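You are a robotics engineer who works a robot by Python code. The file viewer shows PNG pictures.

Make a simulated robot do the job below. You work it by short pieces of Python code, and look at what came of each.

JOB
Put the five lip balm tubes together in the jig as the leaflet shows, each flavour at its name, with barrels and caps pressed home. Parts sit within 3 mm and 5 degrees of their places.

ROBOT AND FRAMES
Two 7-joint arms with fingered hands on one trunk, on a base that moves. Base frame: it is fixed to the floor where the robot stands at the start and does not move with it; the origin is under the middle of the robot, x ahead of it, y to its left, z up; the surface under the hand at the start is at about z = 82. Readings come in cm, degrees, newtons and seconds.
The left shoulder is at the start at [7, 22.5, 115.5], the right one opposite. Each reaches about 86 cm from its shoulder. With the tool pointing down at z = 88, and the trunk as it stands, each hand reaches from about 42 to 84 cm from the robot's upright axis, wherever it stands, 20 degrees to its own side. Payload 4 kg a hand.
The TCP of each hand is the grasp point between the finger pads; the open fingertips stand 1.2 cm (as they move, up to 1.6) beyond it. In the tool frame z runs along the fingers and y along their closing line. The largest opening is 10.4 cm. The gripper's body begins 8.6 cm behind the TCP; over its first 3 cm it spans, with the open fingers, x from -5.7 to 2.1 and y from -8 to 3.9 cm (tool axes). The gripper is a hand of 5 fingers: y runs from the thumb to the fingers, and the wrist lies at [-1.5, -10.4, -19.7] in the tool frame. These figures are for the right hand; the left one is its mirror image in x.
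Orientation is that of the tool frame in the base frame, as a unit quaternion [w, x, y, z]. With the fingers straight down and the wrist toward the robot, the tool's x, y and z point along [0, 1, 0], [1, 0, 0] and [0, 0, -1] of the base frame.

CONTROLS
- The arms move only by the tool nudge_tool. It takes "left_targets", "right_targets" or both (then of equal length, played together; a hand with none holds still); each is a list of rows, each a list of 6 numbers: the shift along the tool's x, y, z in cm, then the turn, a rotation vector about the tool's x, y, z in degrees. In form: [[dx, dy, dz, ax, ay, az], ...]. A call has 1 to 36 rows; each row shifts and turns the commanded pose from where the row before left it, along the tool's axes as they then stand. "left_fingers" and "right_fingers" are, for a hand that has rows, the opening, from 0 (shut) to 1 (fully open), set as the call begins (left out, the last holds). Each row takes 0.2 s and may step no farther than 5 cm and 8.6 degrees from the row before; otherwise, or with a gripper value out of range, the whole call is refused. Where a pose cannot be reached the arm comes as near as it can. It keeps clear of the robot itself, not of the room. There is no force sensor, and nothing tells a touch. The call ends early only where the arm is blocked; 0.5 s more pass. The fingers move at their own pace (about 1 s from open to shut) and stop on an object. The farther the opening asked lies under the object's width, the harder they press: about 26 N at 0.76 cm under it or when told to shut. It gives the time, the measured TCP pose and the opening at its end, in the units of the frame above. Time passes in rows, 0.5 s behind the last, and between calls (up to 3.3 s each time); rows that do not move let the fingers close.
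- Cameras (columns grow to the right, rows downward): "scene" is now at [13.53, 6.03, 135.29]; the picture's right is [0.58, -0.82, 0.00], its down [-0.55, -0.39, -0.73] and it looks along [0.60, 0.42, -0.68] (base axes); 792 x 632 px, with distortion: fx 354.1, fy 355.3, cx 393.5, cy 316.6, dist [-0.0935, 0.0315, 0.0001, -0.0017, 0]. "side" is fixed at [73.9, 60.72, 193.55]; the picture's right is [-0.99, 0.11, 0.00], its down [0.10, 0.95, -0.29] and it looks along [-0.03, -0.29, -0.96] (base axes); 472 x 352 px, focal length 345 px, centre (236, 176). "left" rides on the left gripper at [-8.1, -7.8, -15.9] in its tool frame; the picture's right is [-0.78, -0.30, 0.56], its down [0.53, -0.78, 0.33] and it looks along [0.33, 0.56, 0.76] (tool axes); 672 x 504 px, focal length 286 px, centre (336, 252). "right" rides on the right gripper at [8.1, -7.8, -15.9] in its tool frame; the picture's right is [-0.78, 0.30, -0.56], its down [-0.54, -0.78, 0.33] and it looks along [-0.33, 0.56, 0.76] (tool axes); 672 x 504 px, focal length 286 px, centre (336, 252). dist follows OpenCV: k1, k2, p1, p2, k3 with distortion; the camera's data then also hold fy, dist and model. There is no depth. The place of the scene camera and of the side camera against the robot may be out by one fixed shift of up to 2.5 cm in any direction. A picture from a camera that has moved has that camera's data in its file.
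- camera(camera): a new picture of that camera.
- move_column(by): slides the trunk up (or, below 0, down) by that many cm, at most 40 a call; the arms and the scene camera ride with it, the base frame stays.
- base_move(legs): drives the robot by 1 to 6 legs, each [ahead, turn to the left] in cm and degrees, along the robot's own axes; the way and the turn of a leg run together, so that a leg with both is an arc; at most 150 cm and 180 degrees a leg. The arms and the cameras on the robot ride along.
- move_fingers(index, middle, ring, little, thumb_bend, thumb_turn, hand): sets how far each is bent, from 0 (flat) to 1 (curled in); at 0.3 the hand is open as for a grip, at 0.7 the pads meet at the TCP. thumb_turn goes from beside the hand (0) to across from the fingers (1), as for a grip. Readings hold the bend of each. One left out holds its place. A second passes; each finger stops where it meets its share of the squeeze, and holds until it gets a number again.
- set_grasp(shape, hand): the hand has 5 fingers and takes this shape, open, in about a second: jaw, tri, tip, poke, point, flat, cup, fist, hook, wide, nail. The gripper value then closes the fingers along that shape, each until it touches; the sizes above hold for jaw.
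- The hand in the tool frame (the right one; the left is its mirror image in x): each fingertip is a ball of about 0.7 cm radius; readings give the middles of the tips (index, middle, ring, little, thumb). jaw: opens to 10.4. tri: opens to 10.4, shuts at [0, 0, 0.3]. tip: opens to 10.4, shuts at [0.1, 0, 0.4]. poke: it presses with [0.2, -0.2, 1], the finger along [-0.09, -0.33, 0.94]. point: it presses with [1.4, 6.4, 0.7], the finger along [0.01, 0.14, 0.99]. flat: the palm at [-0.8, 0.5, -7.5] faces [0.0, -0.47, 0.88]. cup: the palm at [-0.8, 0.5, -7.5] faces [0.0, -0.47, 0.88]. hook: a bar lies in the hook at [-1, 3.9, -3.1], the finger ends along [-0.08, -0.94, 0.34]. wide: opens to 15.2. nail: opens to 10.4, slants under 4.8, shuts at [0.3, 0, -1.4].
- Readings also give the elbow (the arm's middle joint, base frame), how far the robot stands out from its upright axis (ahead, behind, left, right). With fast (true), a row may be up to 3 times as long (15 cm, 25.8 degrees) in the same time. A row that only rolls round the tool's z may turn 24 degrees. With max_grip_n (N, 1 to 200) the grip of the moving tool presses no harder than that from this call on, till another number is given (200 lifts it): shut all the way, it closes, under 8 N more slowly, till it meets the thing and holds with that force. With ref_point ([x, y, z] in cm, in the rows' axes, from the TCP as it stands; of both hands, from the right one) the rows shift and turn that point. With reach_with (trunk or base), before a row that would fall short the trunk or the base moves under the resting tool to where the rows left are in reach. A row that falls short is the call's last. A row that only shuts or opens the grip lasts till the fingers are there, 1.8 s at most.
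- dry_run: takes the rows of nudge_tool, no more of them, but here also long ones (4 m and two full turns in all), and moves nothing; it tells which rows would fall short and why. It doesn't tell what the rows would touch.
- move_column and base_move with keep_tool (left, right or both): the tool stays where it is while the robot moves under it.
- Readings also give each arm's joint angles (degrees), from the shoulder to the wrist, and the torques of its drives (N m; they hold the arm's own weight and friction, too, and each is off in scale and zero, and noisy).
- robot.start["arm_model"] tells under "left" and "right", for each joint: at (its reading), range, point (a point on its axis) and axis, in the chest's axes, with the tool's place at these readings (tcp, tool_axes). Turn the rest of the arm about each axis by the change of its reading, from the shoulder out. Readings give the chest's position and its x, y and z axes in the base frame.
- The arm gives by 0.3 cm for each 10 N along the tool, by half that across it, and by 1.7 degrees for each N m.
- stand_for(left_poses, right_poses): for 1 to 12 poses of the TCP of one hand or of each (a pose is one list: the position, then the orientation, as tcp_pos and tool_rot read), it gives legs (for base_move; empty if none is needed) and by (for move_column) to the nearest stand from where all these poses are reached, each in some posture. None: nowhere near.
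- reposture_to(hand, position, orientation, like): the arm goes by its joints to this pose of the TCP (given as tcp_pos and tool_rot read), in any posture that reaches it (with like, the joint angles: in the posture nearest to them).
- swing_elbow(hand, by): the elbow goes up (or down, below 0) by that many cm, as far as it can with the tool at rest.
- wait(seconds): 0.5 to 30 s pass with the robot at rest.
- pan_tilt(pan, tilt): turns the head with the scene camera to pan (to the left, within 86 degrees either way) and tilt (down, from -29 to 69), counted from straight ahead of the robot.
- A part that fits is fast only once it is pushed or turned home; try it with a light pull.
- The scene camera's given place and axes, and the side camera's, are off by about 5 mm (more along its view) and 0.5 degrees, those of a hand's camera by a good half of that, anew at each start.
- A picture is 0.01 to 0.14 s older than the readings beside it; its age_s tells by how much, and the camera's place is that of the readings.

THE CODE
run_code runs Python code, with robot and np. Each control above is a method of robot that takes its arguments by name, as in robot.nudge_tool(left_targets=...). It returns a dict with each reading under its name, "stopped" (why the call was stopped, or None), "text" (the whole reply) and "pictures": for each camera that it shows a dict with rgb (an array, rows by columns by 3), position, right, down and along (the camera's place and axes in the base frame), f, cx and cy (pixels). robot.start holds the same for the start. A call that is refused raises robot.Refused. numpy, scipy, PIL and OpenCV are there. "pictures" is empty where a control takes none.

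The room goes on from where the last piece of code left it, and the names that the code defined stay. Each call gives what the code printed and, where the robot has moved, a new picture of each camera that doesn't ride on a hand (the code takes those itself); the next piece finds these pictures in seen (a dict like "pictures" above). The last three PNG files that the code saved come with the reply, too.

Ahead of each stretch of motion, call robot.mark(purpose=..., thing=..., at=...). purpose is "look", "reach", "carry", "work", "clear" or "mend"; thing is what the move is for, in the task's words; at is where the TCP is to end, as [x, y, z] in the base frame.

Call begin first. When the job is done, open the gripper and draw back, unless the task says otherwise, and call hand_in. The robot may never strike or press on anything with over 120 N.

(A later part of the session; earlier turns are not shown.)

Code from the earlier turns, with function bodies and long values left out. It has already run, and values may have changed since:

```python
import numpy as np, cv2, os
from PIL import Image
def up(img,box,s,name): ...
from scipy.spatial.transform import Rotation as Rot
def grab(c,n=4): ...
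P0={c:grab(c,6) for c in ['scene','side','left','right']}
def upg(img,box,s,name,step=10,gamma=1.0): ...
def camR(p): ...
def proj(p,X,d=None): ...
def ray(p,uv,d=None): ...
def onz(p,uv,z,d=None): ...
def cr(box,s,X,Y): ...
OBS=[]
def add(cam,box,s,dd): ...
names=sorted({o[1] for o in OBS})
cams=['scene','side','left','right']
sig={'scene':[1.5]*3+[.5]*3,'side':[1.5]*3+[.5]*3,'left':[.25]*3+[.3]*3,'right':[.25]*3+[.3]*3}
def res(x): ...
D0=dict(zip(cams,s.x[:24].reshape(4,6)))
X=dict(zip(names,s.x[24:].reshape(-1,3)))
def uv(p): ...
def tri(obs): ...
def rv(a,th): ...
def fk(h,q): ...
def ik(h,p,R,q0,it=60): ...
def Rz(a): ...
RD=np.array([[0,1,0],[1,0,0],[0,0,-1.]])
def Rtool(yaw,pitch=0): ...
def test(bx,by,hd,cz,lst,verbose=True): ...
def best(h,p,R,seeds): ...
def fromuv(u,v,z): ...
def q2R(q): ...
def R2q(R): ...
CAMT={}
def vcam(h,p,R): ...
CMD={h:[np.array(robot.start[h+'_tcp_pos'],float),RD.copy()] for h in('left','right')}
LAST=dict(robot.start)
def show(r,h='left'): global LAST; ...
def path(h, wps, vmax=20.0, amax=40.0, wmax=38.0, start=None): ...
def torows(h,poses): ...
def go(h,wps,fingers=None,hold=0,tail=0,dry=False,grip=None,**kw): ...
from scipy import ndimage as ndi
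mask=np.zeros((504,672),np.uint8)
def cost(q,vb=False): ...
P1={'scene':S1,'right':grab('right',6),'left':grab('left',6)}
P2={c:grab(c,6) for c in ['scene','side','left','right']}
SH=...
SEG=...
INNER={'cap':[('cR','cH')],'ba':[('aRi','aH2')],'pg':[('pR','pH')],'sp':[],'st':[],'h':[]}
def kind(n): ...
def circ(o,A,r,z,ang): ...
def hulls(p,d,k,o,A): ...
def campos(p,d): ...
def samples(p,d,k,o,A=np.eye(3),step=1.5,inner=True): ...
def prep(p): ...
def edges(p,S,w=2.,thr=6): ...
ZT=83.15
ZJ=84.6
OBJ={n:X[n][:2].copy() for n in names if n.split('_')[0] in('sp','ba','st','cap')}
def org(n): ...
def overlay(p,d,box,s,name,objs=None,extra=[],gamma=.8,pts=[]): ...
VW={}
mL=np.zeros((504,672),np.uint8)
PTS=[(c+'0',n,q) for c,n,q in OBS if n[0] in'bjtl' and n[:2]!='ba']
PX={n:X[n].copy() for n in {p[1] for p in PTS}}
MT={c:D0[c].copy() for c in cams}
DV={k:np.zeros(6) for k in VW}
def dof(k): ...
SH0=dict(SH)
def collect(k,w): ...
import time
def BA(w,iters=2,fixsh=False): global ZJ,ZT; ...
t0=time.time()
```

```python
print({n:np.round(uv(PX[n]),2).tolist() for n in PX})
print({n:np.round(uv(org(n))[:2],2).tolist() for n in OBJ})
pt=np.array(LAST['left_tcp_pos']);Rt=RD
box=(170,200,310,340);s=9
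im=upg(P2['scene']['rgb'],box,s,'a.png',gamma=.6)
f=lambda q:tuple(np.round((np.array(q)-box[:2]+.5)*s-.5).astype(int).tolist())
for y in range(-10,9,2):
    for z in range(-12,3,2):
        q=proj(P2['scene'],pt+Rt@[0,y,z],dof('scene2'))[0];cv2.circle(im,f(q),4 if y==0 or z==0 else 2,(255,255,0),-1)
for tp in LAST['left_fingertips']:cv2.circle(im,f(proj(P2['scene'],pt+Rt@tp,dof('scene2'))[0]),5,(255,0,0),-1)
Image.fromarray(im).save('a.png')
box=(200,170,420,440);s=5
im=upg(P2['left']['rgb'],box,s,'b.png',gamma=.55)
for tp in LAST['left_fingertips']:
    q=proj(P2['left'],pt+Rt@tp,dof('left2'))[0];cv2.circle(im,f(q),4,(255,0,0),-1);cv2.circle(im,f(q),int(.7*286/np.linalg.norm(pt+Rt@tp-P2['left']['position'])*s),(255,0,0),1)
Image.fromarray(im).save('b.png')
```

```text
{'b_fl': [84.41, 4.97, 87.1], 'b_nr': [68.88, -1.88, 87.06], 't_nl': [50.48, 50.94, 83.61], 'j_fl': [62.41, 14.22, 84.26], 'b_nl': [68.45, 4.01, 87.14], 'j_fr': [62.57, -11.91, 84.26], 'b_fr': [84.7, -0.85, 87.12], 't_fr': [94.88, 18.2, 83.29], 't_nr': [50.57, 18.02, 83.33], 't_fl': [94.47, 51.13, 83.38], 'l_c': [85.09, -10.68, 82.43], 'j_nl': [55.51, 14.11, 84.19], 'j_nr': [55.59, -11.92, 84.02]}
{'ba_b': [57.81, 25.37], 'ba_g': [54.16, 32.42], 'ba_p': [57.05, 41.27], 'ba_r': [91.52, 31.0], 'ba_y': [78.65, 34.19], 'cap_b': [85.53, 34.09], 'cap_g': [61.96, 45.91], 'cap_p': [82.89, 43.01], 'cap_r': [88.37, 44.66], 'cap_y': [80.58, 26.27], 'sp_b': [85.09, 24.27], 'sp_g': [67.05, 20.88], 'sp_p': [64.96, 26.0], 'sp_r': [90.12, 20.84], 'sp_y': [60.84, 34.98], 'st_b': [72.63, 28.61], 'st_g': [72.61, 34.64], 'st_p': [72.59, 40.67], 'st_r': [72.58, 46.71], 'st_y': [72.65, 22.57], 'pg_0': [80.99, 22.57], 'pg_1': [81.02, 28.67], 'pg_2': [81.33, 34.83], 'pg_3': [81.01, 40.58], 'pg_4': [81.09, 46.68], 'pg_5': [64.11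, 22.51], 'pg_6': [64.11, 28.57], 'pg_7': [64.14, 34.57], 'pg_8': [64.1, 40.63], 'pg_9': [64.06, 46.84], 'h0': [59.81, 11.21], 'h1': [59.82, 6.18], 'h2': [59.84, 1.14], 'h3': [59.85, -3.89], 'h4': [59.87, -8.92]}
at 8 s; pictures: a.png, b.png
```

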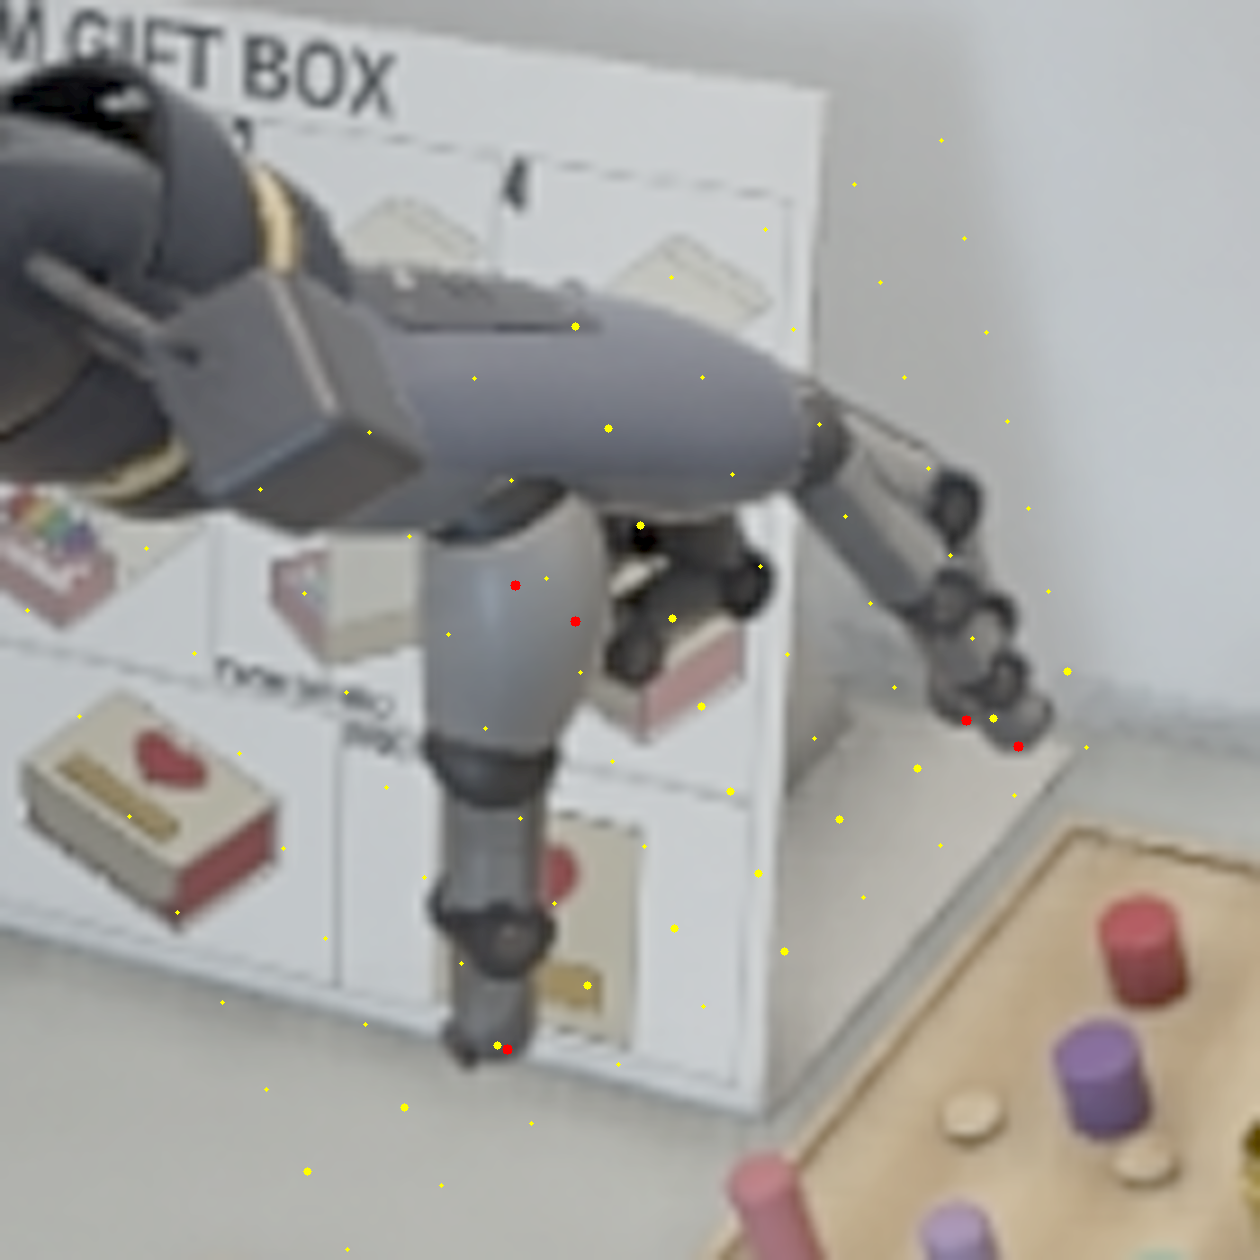

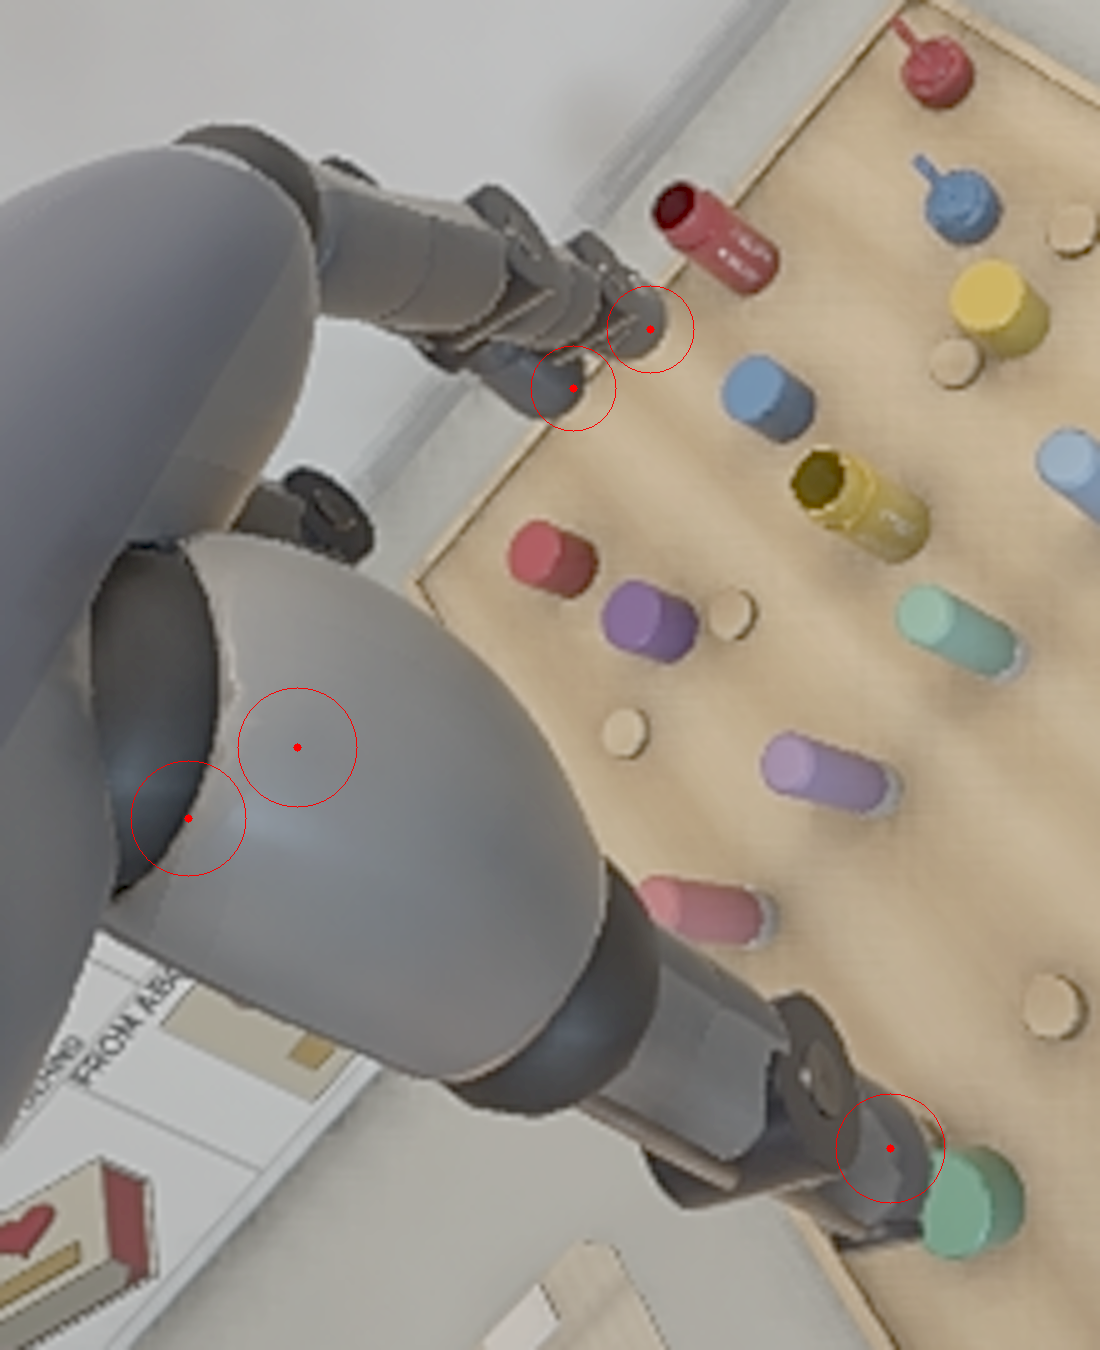

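```python
def tipview(p,d,pt,Rt,tips,s=10,half=45,idx=(0,1,2,3,4),cen=None):
    W=[pt+Rt@np.array(t) for t in tips];q=proj(p,np.array(W),d)
    c=q[list(cen or idx)].mean(0).astype(int);Hh,Ww=p['rgb'].shape[:2]
    x0=int(np.clip(c[0]-half,0,Ww-2*half));y0=int(np.clip(c[1]-half,0,Hh-2*half));box=(x0,y0,x0+2*half,y0+2*half)
    im=upg(p['rgb'],box,s,'tmp.jpg',gamma=.55);f=lambda q:np.round((np.array(q)-box[:2]+.5)*s-.5).astype(np.int32)
    for i in idx:
        v=W[i]-campos(p,d);v/=np.linalg.norm(v);e1=np.cross(v,[0,0,1]);e1/=np.linalg.norm(e1);e2=np.cross(v,e1);a=np.linspace(0,6.283,40)
        cv2.polylines(im,[f(proj(p,W[i]+.7*(np.outer(np.cos(a),e1)+np.outer(np.sin(a),e2)),d))],True,(255,0,0),1)
        cv2.line(im,tuple(f(q[i]).tolist()),tuple(f(proj(p,W[i]+Rt[:,2],d)[0]).tolist()),(0,255,0),1)
    return im
rt=LAST['right_fingertips'];pr=np.array(LAST['right_tcp_pos']);Rr=q2R(LAST['right_tool_rot']);print(pr,rt)
st=robot.start;p0r=np.array(st['right_tcp_pos']);p0l=np.array(st['left_tcp_pos'])
ims=[tipview(P2['right'],dof('right2'),pr,Rr,rt,7,35,(0,1,2)),tipview(P2['right'],dof('right2'),pr,Rr,rt,7,35,(4,)),tipview(P2['scene'],dof('scene2'),pr,Rr,rt,7,35,(0,1,2,3)),
 tipview(P2['scene'],dof('scene2'),pr,Rr,rt,7,35,(4,)),tipview(P0['scene'],dof('scene0'),p0r,RD,st['right_fingertips'],7,35,(4,)),tipview(P2['right'],dof('right2'),pt,RD,LAST['left_fingertips'],7,35,(4,)),
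 tipview(P0['scene'],dof('scene0'),p0l,RD,st['left_fingertips'],7,35,(0,)),tipview(P0['scene'],dof('scene0'),p0l,RD,st['left_fingertips'],7,35,(4,)),tipview(P1['right'],dof('right1'),np.array([36.85,51.72,110.35]),RD,st['left_fingertips'],7,35,(0,1,2,3))]
Image.fromarray(np.vstack([np.hstack(ims[i:i+3]) for i in(0,3,6)])).save('a.png')
```

```text
[59.88 -3.41 91.6 ] [[0.58, 5.78, 0.25], [-1.06, 5.89, 0.46], [-2.78, 5.9, -0.06], [-4.29, 5.73, -1.91], [0.07, -5.84, 0.19]]
at 8 s; pictures: a.png
```

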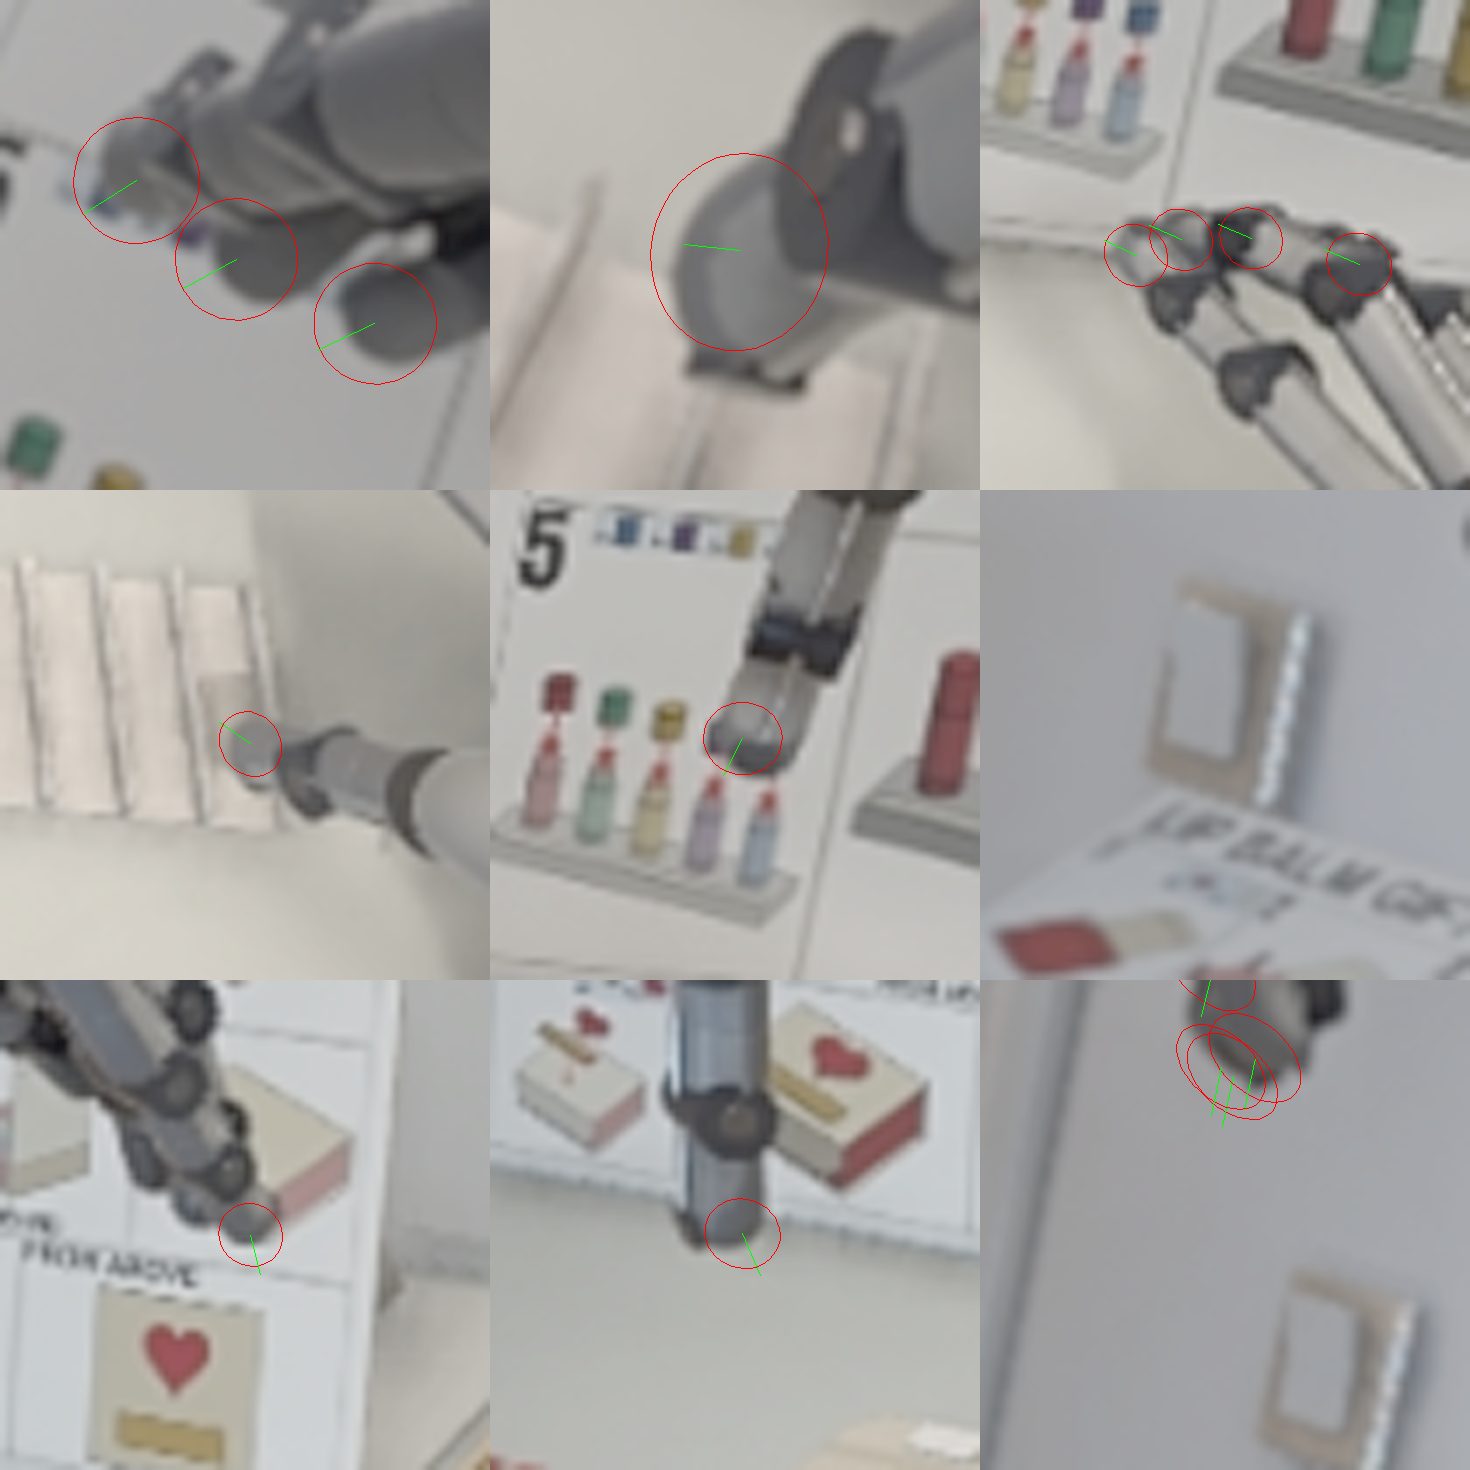

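```python
def spheres(w):
    h=w/2;S=[]
    def seg(*pts):
        for a,b in zip(pts[:-1],pts[1:]):
            for t in np.linspace(0,1,4):S.append(np.array(a)*(1-t)+np.array(b)*t)
    seg((0,-h-.75,.7,.8),(0,-h-1.1,-2.2,1.05),(0,-3.7,-5.5,1.4),(0,-3.5,-9,1.8))
    for x in(-.84,.88):seg((x,h+.7,.7,.75),(x*1.1,h+1.5,-1,.85),(x*1.2,h+2,-2.8,.9),(x*1.3,3.6,-6.5,1))
    seg((2.5,-.6,-5.2,.8),(2.6,.3,-3.5,.85),(2.7,2.7,-3.5,.9),(2.9,3,-7,1));seg((3.7,-.9,-5.7,.8),(4.1,.3,-4.2,.85),(4.3,2.5,-4.2,.9),(4.7,2.5,-7,1))
    return np.array(S)
HT={'sp':[(1.25,1.6),(.23,4.4)],'ba':[(1.28,5.6)],'st':[(.9,6.05)],'cap':[(1.27,2.55)],'pg':[(.82,.65)]}
TAKEN=set()
def obstacles(skip):
    O=[]
    for n in OBJ:
        if n in skip or n[0]=='h':continue
        for r_,h_ in HT[kind(n)]:O.append((n,OBJ[n],r_,ZT+h_))
    for u_ in(69.5,73.7,78,82.1):O.append(('rack',fromuv(u_,11.1,0)[:2],.9,89.6))
    return O
def clear(p,R,w,skip):
    S=spheres(w);C=p+S[:,:3]@R.T;best_=(99,'')
    for n,xy,r_,top in obstacles(skip):
        dh=np.maximum(np.linalg.norm(C[:,:2]-xy,axis=1)-r_,0);dz=np.maximum(C[:,2]-top,0);d=(np.hypot(dh,dz)-S[:,3]).min()
        if d<best_[0]:best_=(d,n)
    return best_
CHEST=np.array([13.1,0.03,128.])
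GZ={'sp':1.45,'ba':4.0,'st':5.7,'cap':2.2};GW={'sp':4.,'ba':4.,'st':3.4,'cap':4.}
skip=set()
for k in('sp','ba','st','cap'):
    for c in'bpygr':
        n=k+'_'+c;skip.add(n);p=np.r_[OBJ[n],ZT+GZ[k]];az=np.degrees(np.arctan2(p[1]-22.5,p[0]-20.1));row=''
        for yaw in range(-20,61,10):
            d,o=clear(p,Rtool(yaw),GW[k],skip);q,e,m=ik('left',p-CHEST,Rtool(yaw),[0,40,30,110,50,-80,10],30)
            row+=' %4.1f/%2d'%(d,m if e<.1 else -1)
        print('%6s az%3.0f'%(n,az),row)
print(' '*12,''.join('%8d'%y for y in range(-20,61,10)))
for n in('h0','h2','h4'):
  for z in(85.5,98):
    p=np.r_[OBJ[n],z];print(n,z,[int(m) if e<.1 else -1 for yaw in range(-30,31,10) for q,e,m in [ik('left',p-CHEST,Rtool(yaw),[0,40,30,110,50,-80,10],40)]])
```

```text
sp_b az 27  -0.1/50 -0.3/56 -0.2/58 -0.0/57  0.4/55  0.2/52  0.1/49  0.2/45  0.5/41
  sp_p az 33  -0.0/42  0.4/38  0.9/35  1.3/33  1.1/31  1.2/30  1.4/29  0.9/29  0.4/30
  sp_y az 48  -0.6/40 -0.7/39 -0.7/39 -0.5/36 -0.7/33 -0.7/31 -0.7/29 -0.3/29  0.2/29
  sp_g az 26  -0.8/41 -0.7/38 -0.7/35 -0.3/33 -0.1/32  0.1/31  0.1/31 -0.1/32  0.2/26
  sp_r az 23   4.8/27  4.5/37  4.2/44  4.0/48  3.6/51  3.2/49  3.1/47  3.2/44  3.6/42
  ba_b az 36   3.0/26  3.4/23  3.5/21  3.5/18  3.5/16  3.1/15  2.9/14  2.7/14  2.5/15
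  ba_p az 58   3.7/35  3.6/34  3.1/33  2.7/33  2.4/34  2.1/31  2.0/29  2.0/27  2.1/26
  ba_y az 38   1.9/47  1.5/50  1.2/52  1.0/53  1.1/52  1.3/49  1.6/46  1.9/42  1.9/37
  ba_g az 49   6.7/29  6.6/27  6.4/24  6.3/21  6.3/18  6.4/16  6.3/15  6.3/14  6.4/14
  ba_r az 32   2.1/-1  2.0/-1  2.1/24  2.3/34  2.6/39  2.9/42  3.4/43  3.8/42  4.3/39
  st_b az 34   2.2/45  2.7/47  3.2/47  3.2/44  3.1/42  3.1/40  2.9/36  2.5/32  1.9/26
  st_p az 47   2.2/42  2.7/46  3.2/48  3.2/49  3.1/49  3.1/47  2.9/45  2.5/41  1.9/36
  st_y az 27   5.6/46  5.3/45  5.0/42  4.8/40  4.8/38  4.8/37  4.9/32  4.8/27  4.8/22
  st_g az 41   6.3/44  6.2/47  6.1/48  6.0/48  6.0/47  6.0/44  6.2/41  6.2/36  6.3/31
  st_r az 52   6.1/40  6.0/44  6.0/48  6.0/50  6.0/51  6.0/51  6.0/49  6.1/45  6.2/41
 cap_b az 36   0.9/28  0.5/39  0.3/47  0.3/53  0.4/57  0.7/57  1.0/54  1.4/51  1.9/47
 cap_p az 44   0.7/-1  1.1/22  0.6/36  0.3/44  0.2/50  0.3/54  0.3/56  0.1/55  0.0/52
 cap_y az 29   0.6/51  1.0/53  1.4/54  1.6/54  1.3/52  0.9/49  0.6/45  0.3/40  0.1/36
 cap_g az 58   0.7/40  0.4/43  0.2/42  0.1/41  0.1/42  0.1/43  0.1/44  0.1/42  0.1/41
 cap_r az 43   3.6/-1  3.4/-1  3.3/-1  3.3/-1  3.5/-1  3.7/21  4.1/27  4.1/29  4.2/28
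                  -20     -10       0      10      20      30      40      50      60
h0 85.5 [25, 23, 20, 19, 18, 18, 18]
h0 98 [12, 9, 7, 5, 4, 3, 4]
h2 85.5 [25, 24, 22, 22, 22, 23, 24]
h2 98 [12, 10, 9, 8, 8, 4, 0]
h4 85.5 [32, 30, 30, 30, 28, 25, 22]
h4 98 [19, 18, 15, 10, 5, 0, 0]
at 8 s; pictures: none, as the robot has not moved
```

```python
skip=set();ys=list(range(-50,101,10))
print(' '*6,''.join('%13d'%y for y in ys))
for c in'bpygr':
    n='sp_'+c;skip.add(n);p=np.r_[OBJ[n],ZT+1.5];row=''
    for yaw in ys:
        d,o=clear(p,Rtool(yaw),3.6,skip);q,e,m=ik('left',p-CHEST,Rtool(yaw),[0,40,30,110,50,-80,10],40)
        row+=' %4.1f/%2d %4s'%(d,m if e<.1 else -1,o[-4:])
    print('%6s'%n,row)
p=np.r_[OBJ['sp_b'],93.]
go('left',[(p,Rtool(20))],dry=True)
```

```text
-50          -40          -30          -20          -10            0           10           20           30           40           50           60           70           80           90          100
  sp_b   1.1/ 5 sp_r  0.8/30 ap_y  0.4/42 ap_y  0.1/50 ap_y -0.0/56 ap_y -0.0/58 ap_y  0.2/57 ap_y  0.5/55 ap_y  0.4/52 pg_0  0.3/49 pg_0  0.4/45 pg_0  0.6/41 pg_0  0.9/37 pg_0  1.3/33 pg_0  1.8/29 pg_0  1.7/27 ap_y
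  sp_p  -0.7/38 pg_6 -0.7/43 pg_6 -0.5/46 pg_6 -0.1/42 pg_6  0.4/38 pg_6  0.8/35 pg_6  1.2/33 pg_6  1.2/31 ba_b  1.2/30 ba_b  1.3/29 pg_5  0.9/29 pg_5  0.4/30 pg_5  0.0/24 pg_5 -0.3/19 pg_5 -0.6/14 pg_6 -0.6/ 9 pg_6
  sp_y   0.6/33 pg_7  0.2/37 pg_7 -0.3/42 pg_7 -0.6/40 pg_7 -0.6/39 pg_7 -0.6/38 pg_7 -0.4/36 pg_7 -0.6/33 pg_7 -0.6/31 pg_7 -0.6/29 pg_7 -0.3/29 pg_7  0.2/29 pg_7  0.4/29 ba_p  0.2/26 ba_p  0.5/20 ba_p  1.0/15 ba_p
  sp_g  -0.0/41 st_y -0.4/45 st_y -0.8/45 st_y -0.8/41 st_y -0.7/38 pg_5 -0.6/35 pg_5 -0.3/33 pg_5  0.1/32 st_y  0.3/31 st_y  0.3/31 st_y  0.1/32 st_y  0.3/26 st_y  0.7/21 st_y  1.3/16 st_y  1.5/11 pg_5  1.0/ 7 pg_5
  sp_r   4.8/-1 ba_r  5.3/-1 ba_r  5.2/-1 ba_r  4.8/27 ba_r  4.5/38 ba_r  4.2/44 ba_r  4.0/49 ba_r  3.6/51 ba_r  3.2/49 ba_r  3.1/47 ba_r  3.2/44 ba_r  3.6/42 ba_r  4.2/39 ba_r  4.1/30 ba_r  4.2/11 ba_r  4.4/-1 ba_r
10 every row is in reach
left fingertips at the last pose, as now bent (base frame): [[79.3, 50.6, 92.7], [78.8, 52.2, 92.6], [72.1, 51.5, 98.2], [71.5, 52.5, 98.7], [68.0, 47.3, 92.8]]
at 8 s; pictures: scene, side
```

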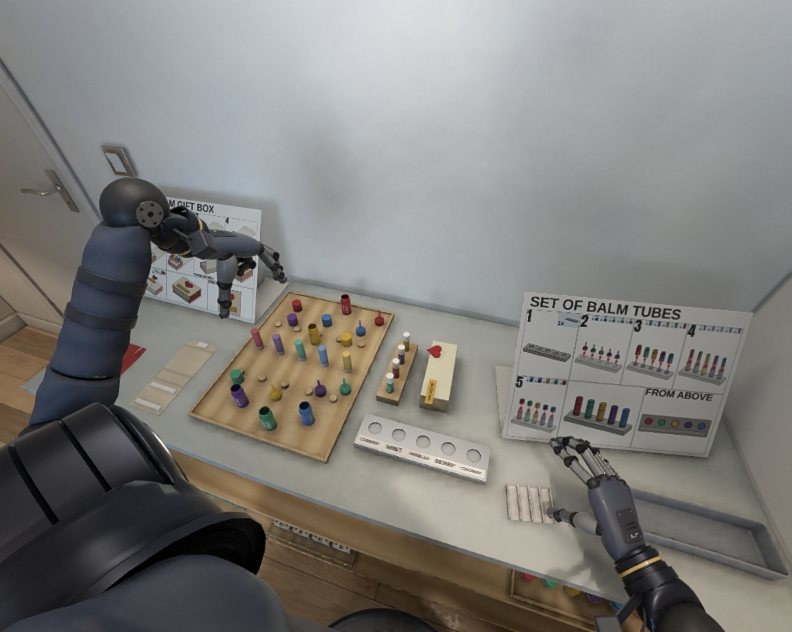

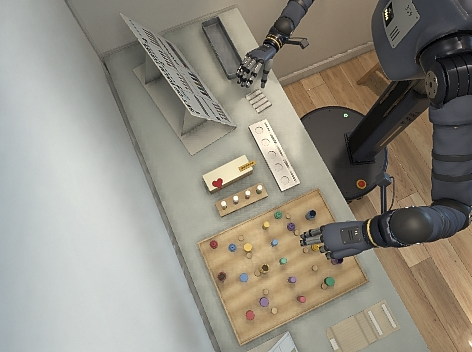

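```python
def rowlim(h,poses):
    rows=np.array(torows(h,poses));return np.linalg.norm(rows[:,:3],axis=1).max(),np.linalg.norm(rows[:,3:],axis=1).max()
def snapL(name=None,n=4):
    p=grab('left',n);p['cam']='left';p['cmd']=(CMD['left'][0].copy(),CMD['left'][1].copy());p['rd']={k:v for k,v in LAST.items() if k not in('pictures','text')};p['gone']=set(TAKEN)
    SN.append(p);Rc=CMD['left'][1]
    print('cam in cmd frame',Rc.T@(p['position']-CMD['left'][0]),'rot',np.degrees(Rot.from_matrix(camR(p)@(Rc@CAMT['left'][1]).T).as_rotvec()))
    return p
SN=[]
n='sp_r';p=np.r_[OBJ[n],88.5];R=Rtool(15)
robot.mark(purpose='reach',thing='cherry base',at=[float(p[0]),float(p[1]),84.6])
r=go('left',[(p+[0,0,7],R,6),(p,R)],fingers=.36)
print(r['left_fingertips'],r['left_bend'])
s=snapL()
overlay(s,MT['left'],(200,100,560,400),4,'a.png');upg(s['rgb'],(0,0,672,504),2,'b.png');
```

```text
t 11.2 stopped None | pos [79.37 47.61 88.49] meas-cmd [ 0.06  0.01 -0.01] rot [ 0.07  0.09 -0.3 ] w 3.85
   q [37.7, 34.9, -13.7, 58.5, 30.8, -57.8, 8.4] elbow [38.7, 41.02, 107.46] chest [13.13, 0.03, 128.05]
[[-0.98, 2.45, 0.39], [0.91, 2.49, 0.29], [2.52, -0.72, -5.45], [3.53, -0.77, -6.14], [0.0, -2.71, 0.31]] [0.56, 0.56, 0.95, 0.96, 0.55, 1.0]
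cam in cmd frame [ -8.06  -7.81 -15.91] rot [-0.    0.21 -0.18]
at 11 s; pictures: scene, side, a.png, b.png
```

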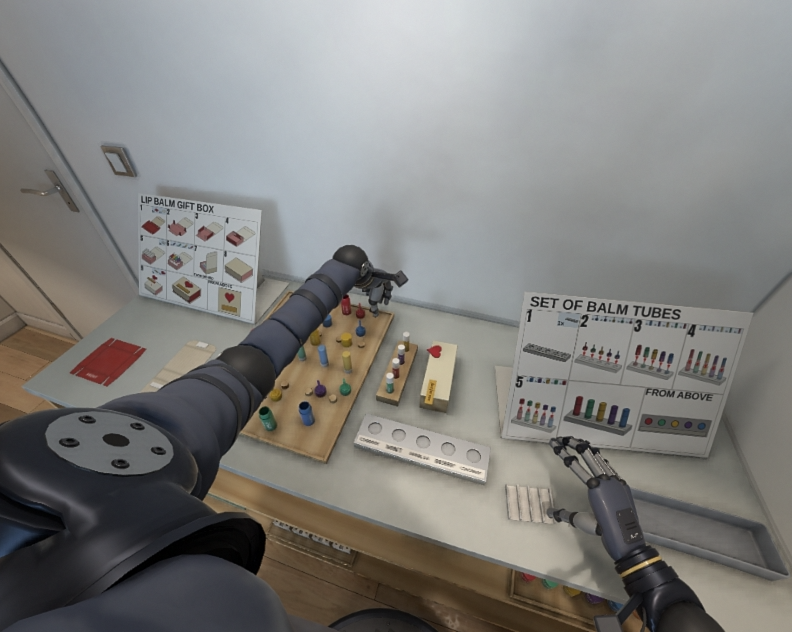

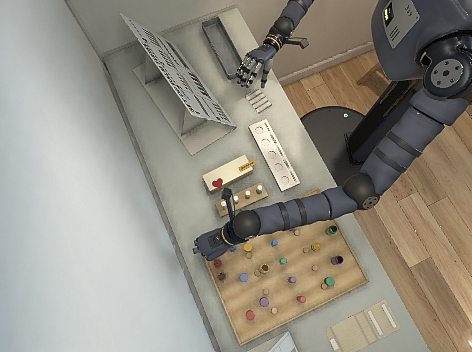

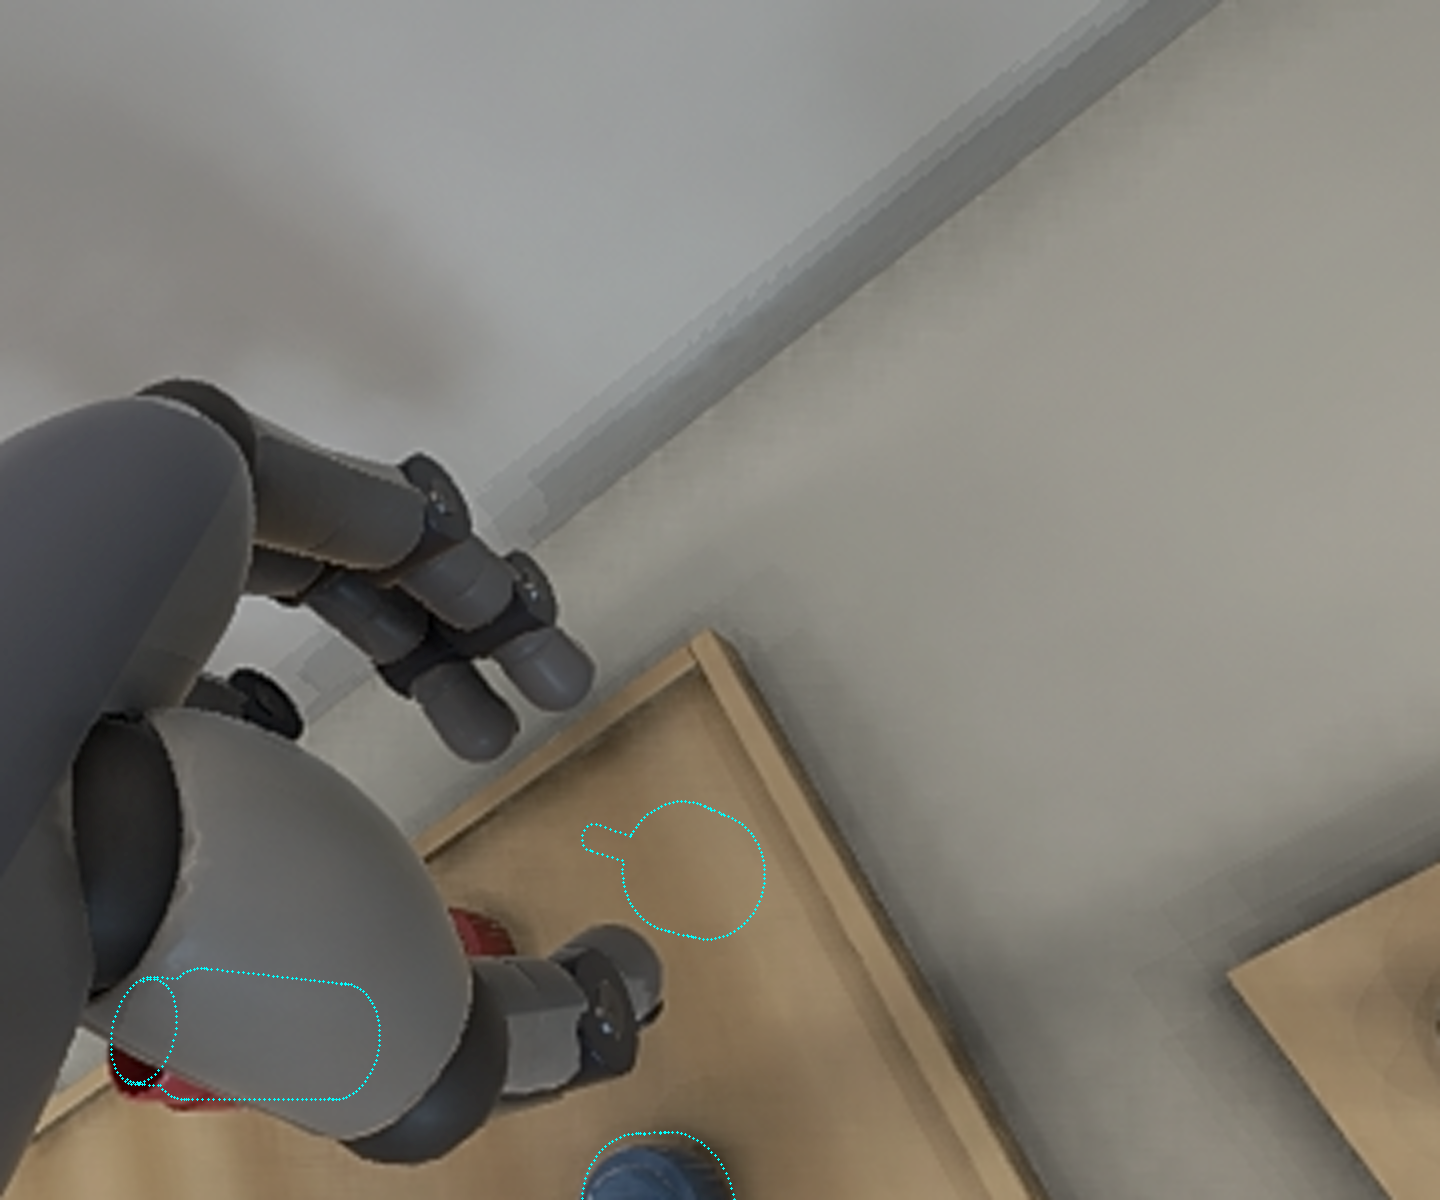

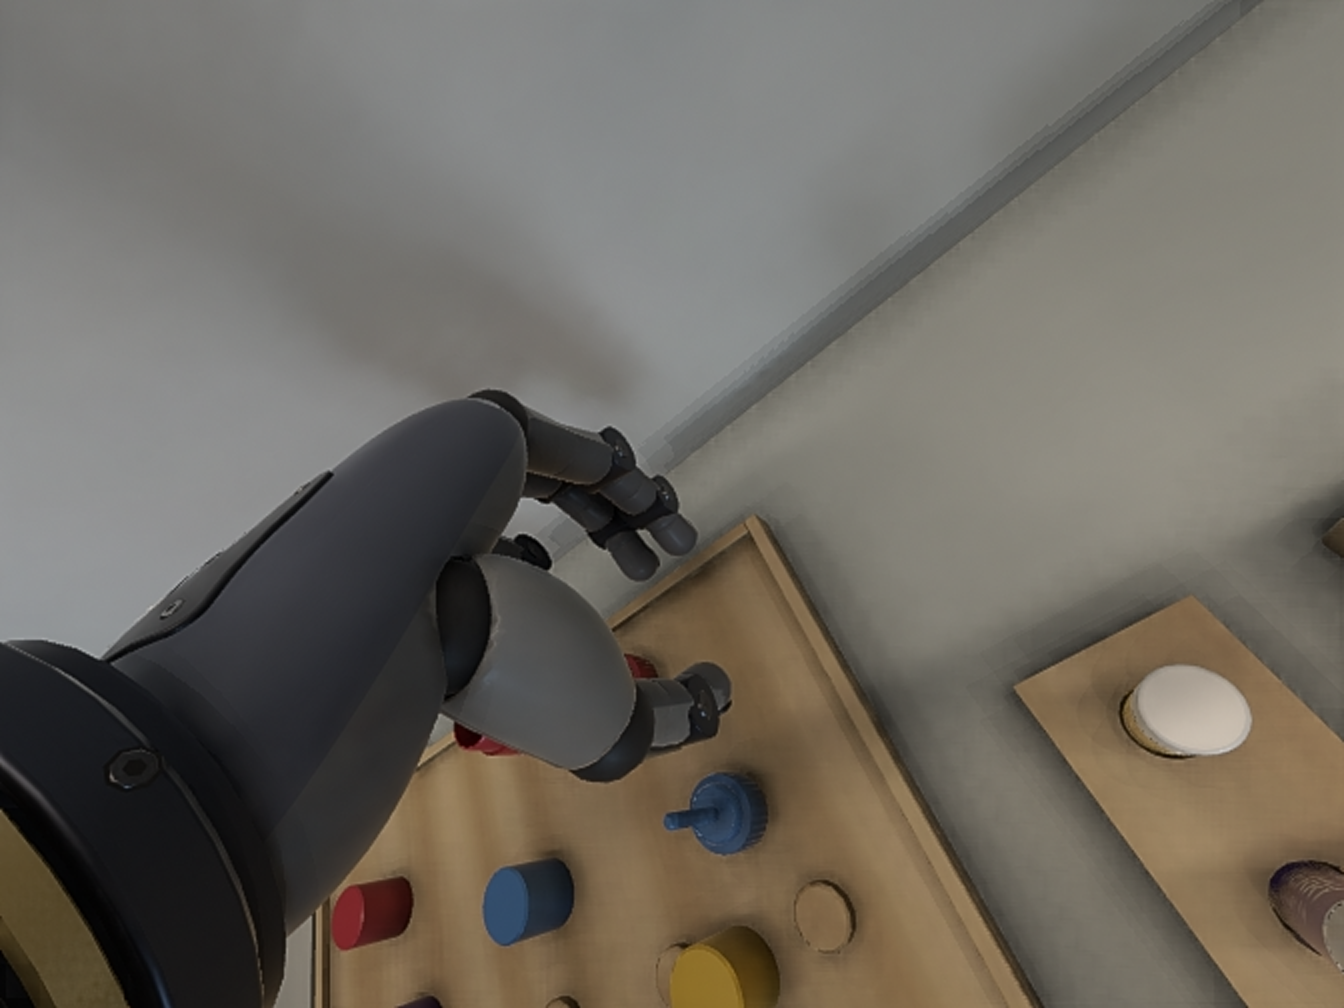

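```python
sc=grab('scene',6);sd=grab('side',6);rr=grab('right',6)
a=overlay(sc,MT['scene'],(310,260,430,360),7,'a.png');b=overlay(sd,MT['side'],(185,215,275,315),7,'a.png')
Image.fromarray(np.hstack([a,b])).save('a.png')
overlay(rr,dof('right2'),(80,100,280,260),7,'b.png',objs=['sp_r','sp_b','ba_r'])
upg(s['rgb'],(210,290,400,440),8,'c.png',gamma=.7)
pp=path('left',[(p+[0,0,7],R,6),(p,R)],start=(np.array([49.8,51.67,110.46]),RD))
print(np.array([a for a,b in pp]))
```

```text
[[ 50.45  51.58 110.13]
 [ 52.34  51.32 109.17]
 [ 55.42  50.89 107.61]
 [ 58.77  50.43 105.92]
 [ 62.11  49.97 104.22]
 [ 65.46  49.51 102.52]
 [ 68.81  49.05 100.82]
 [ 72.16  48.58  99.13]
 [ 75.45  48.13  97.33]
 [ 78.02  47.77  94.61]
 [ 79.17  47.61  91.36]
 [ 79.31  47.6   89.22]
 [ 79.31  47.6   88.5 ]]
at 11 s; pictures: a.png, b.png, c.png
```

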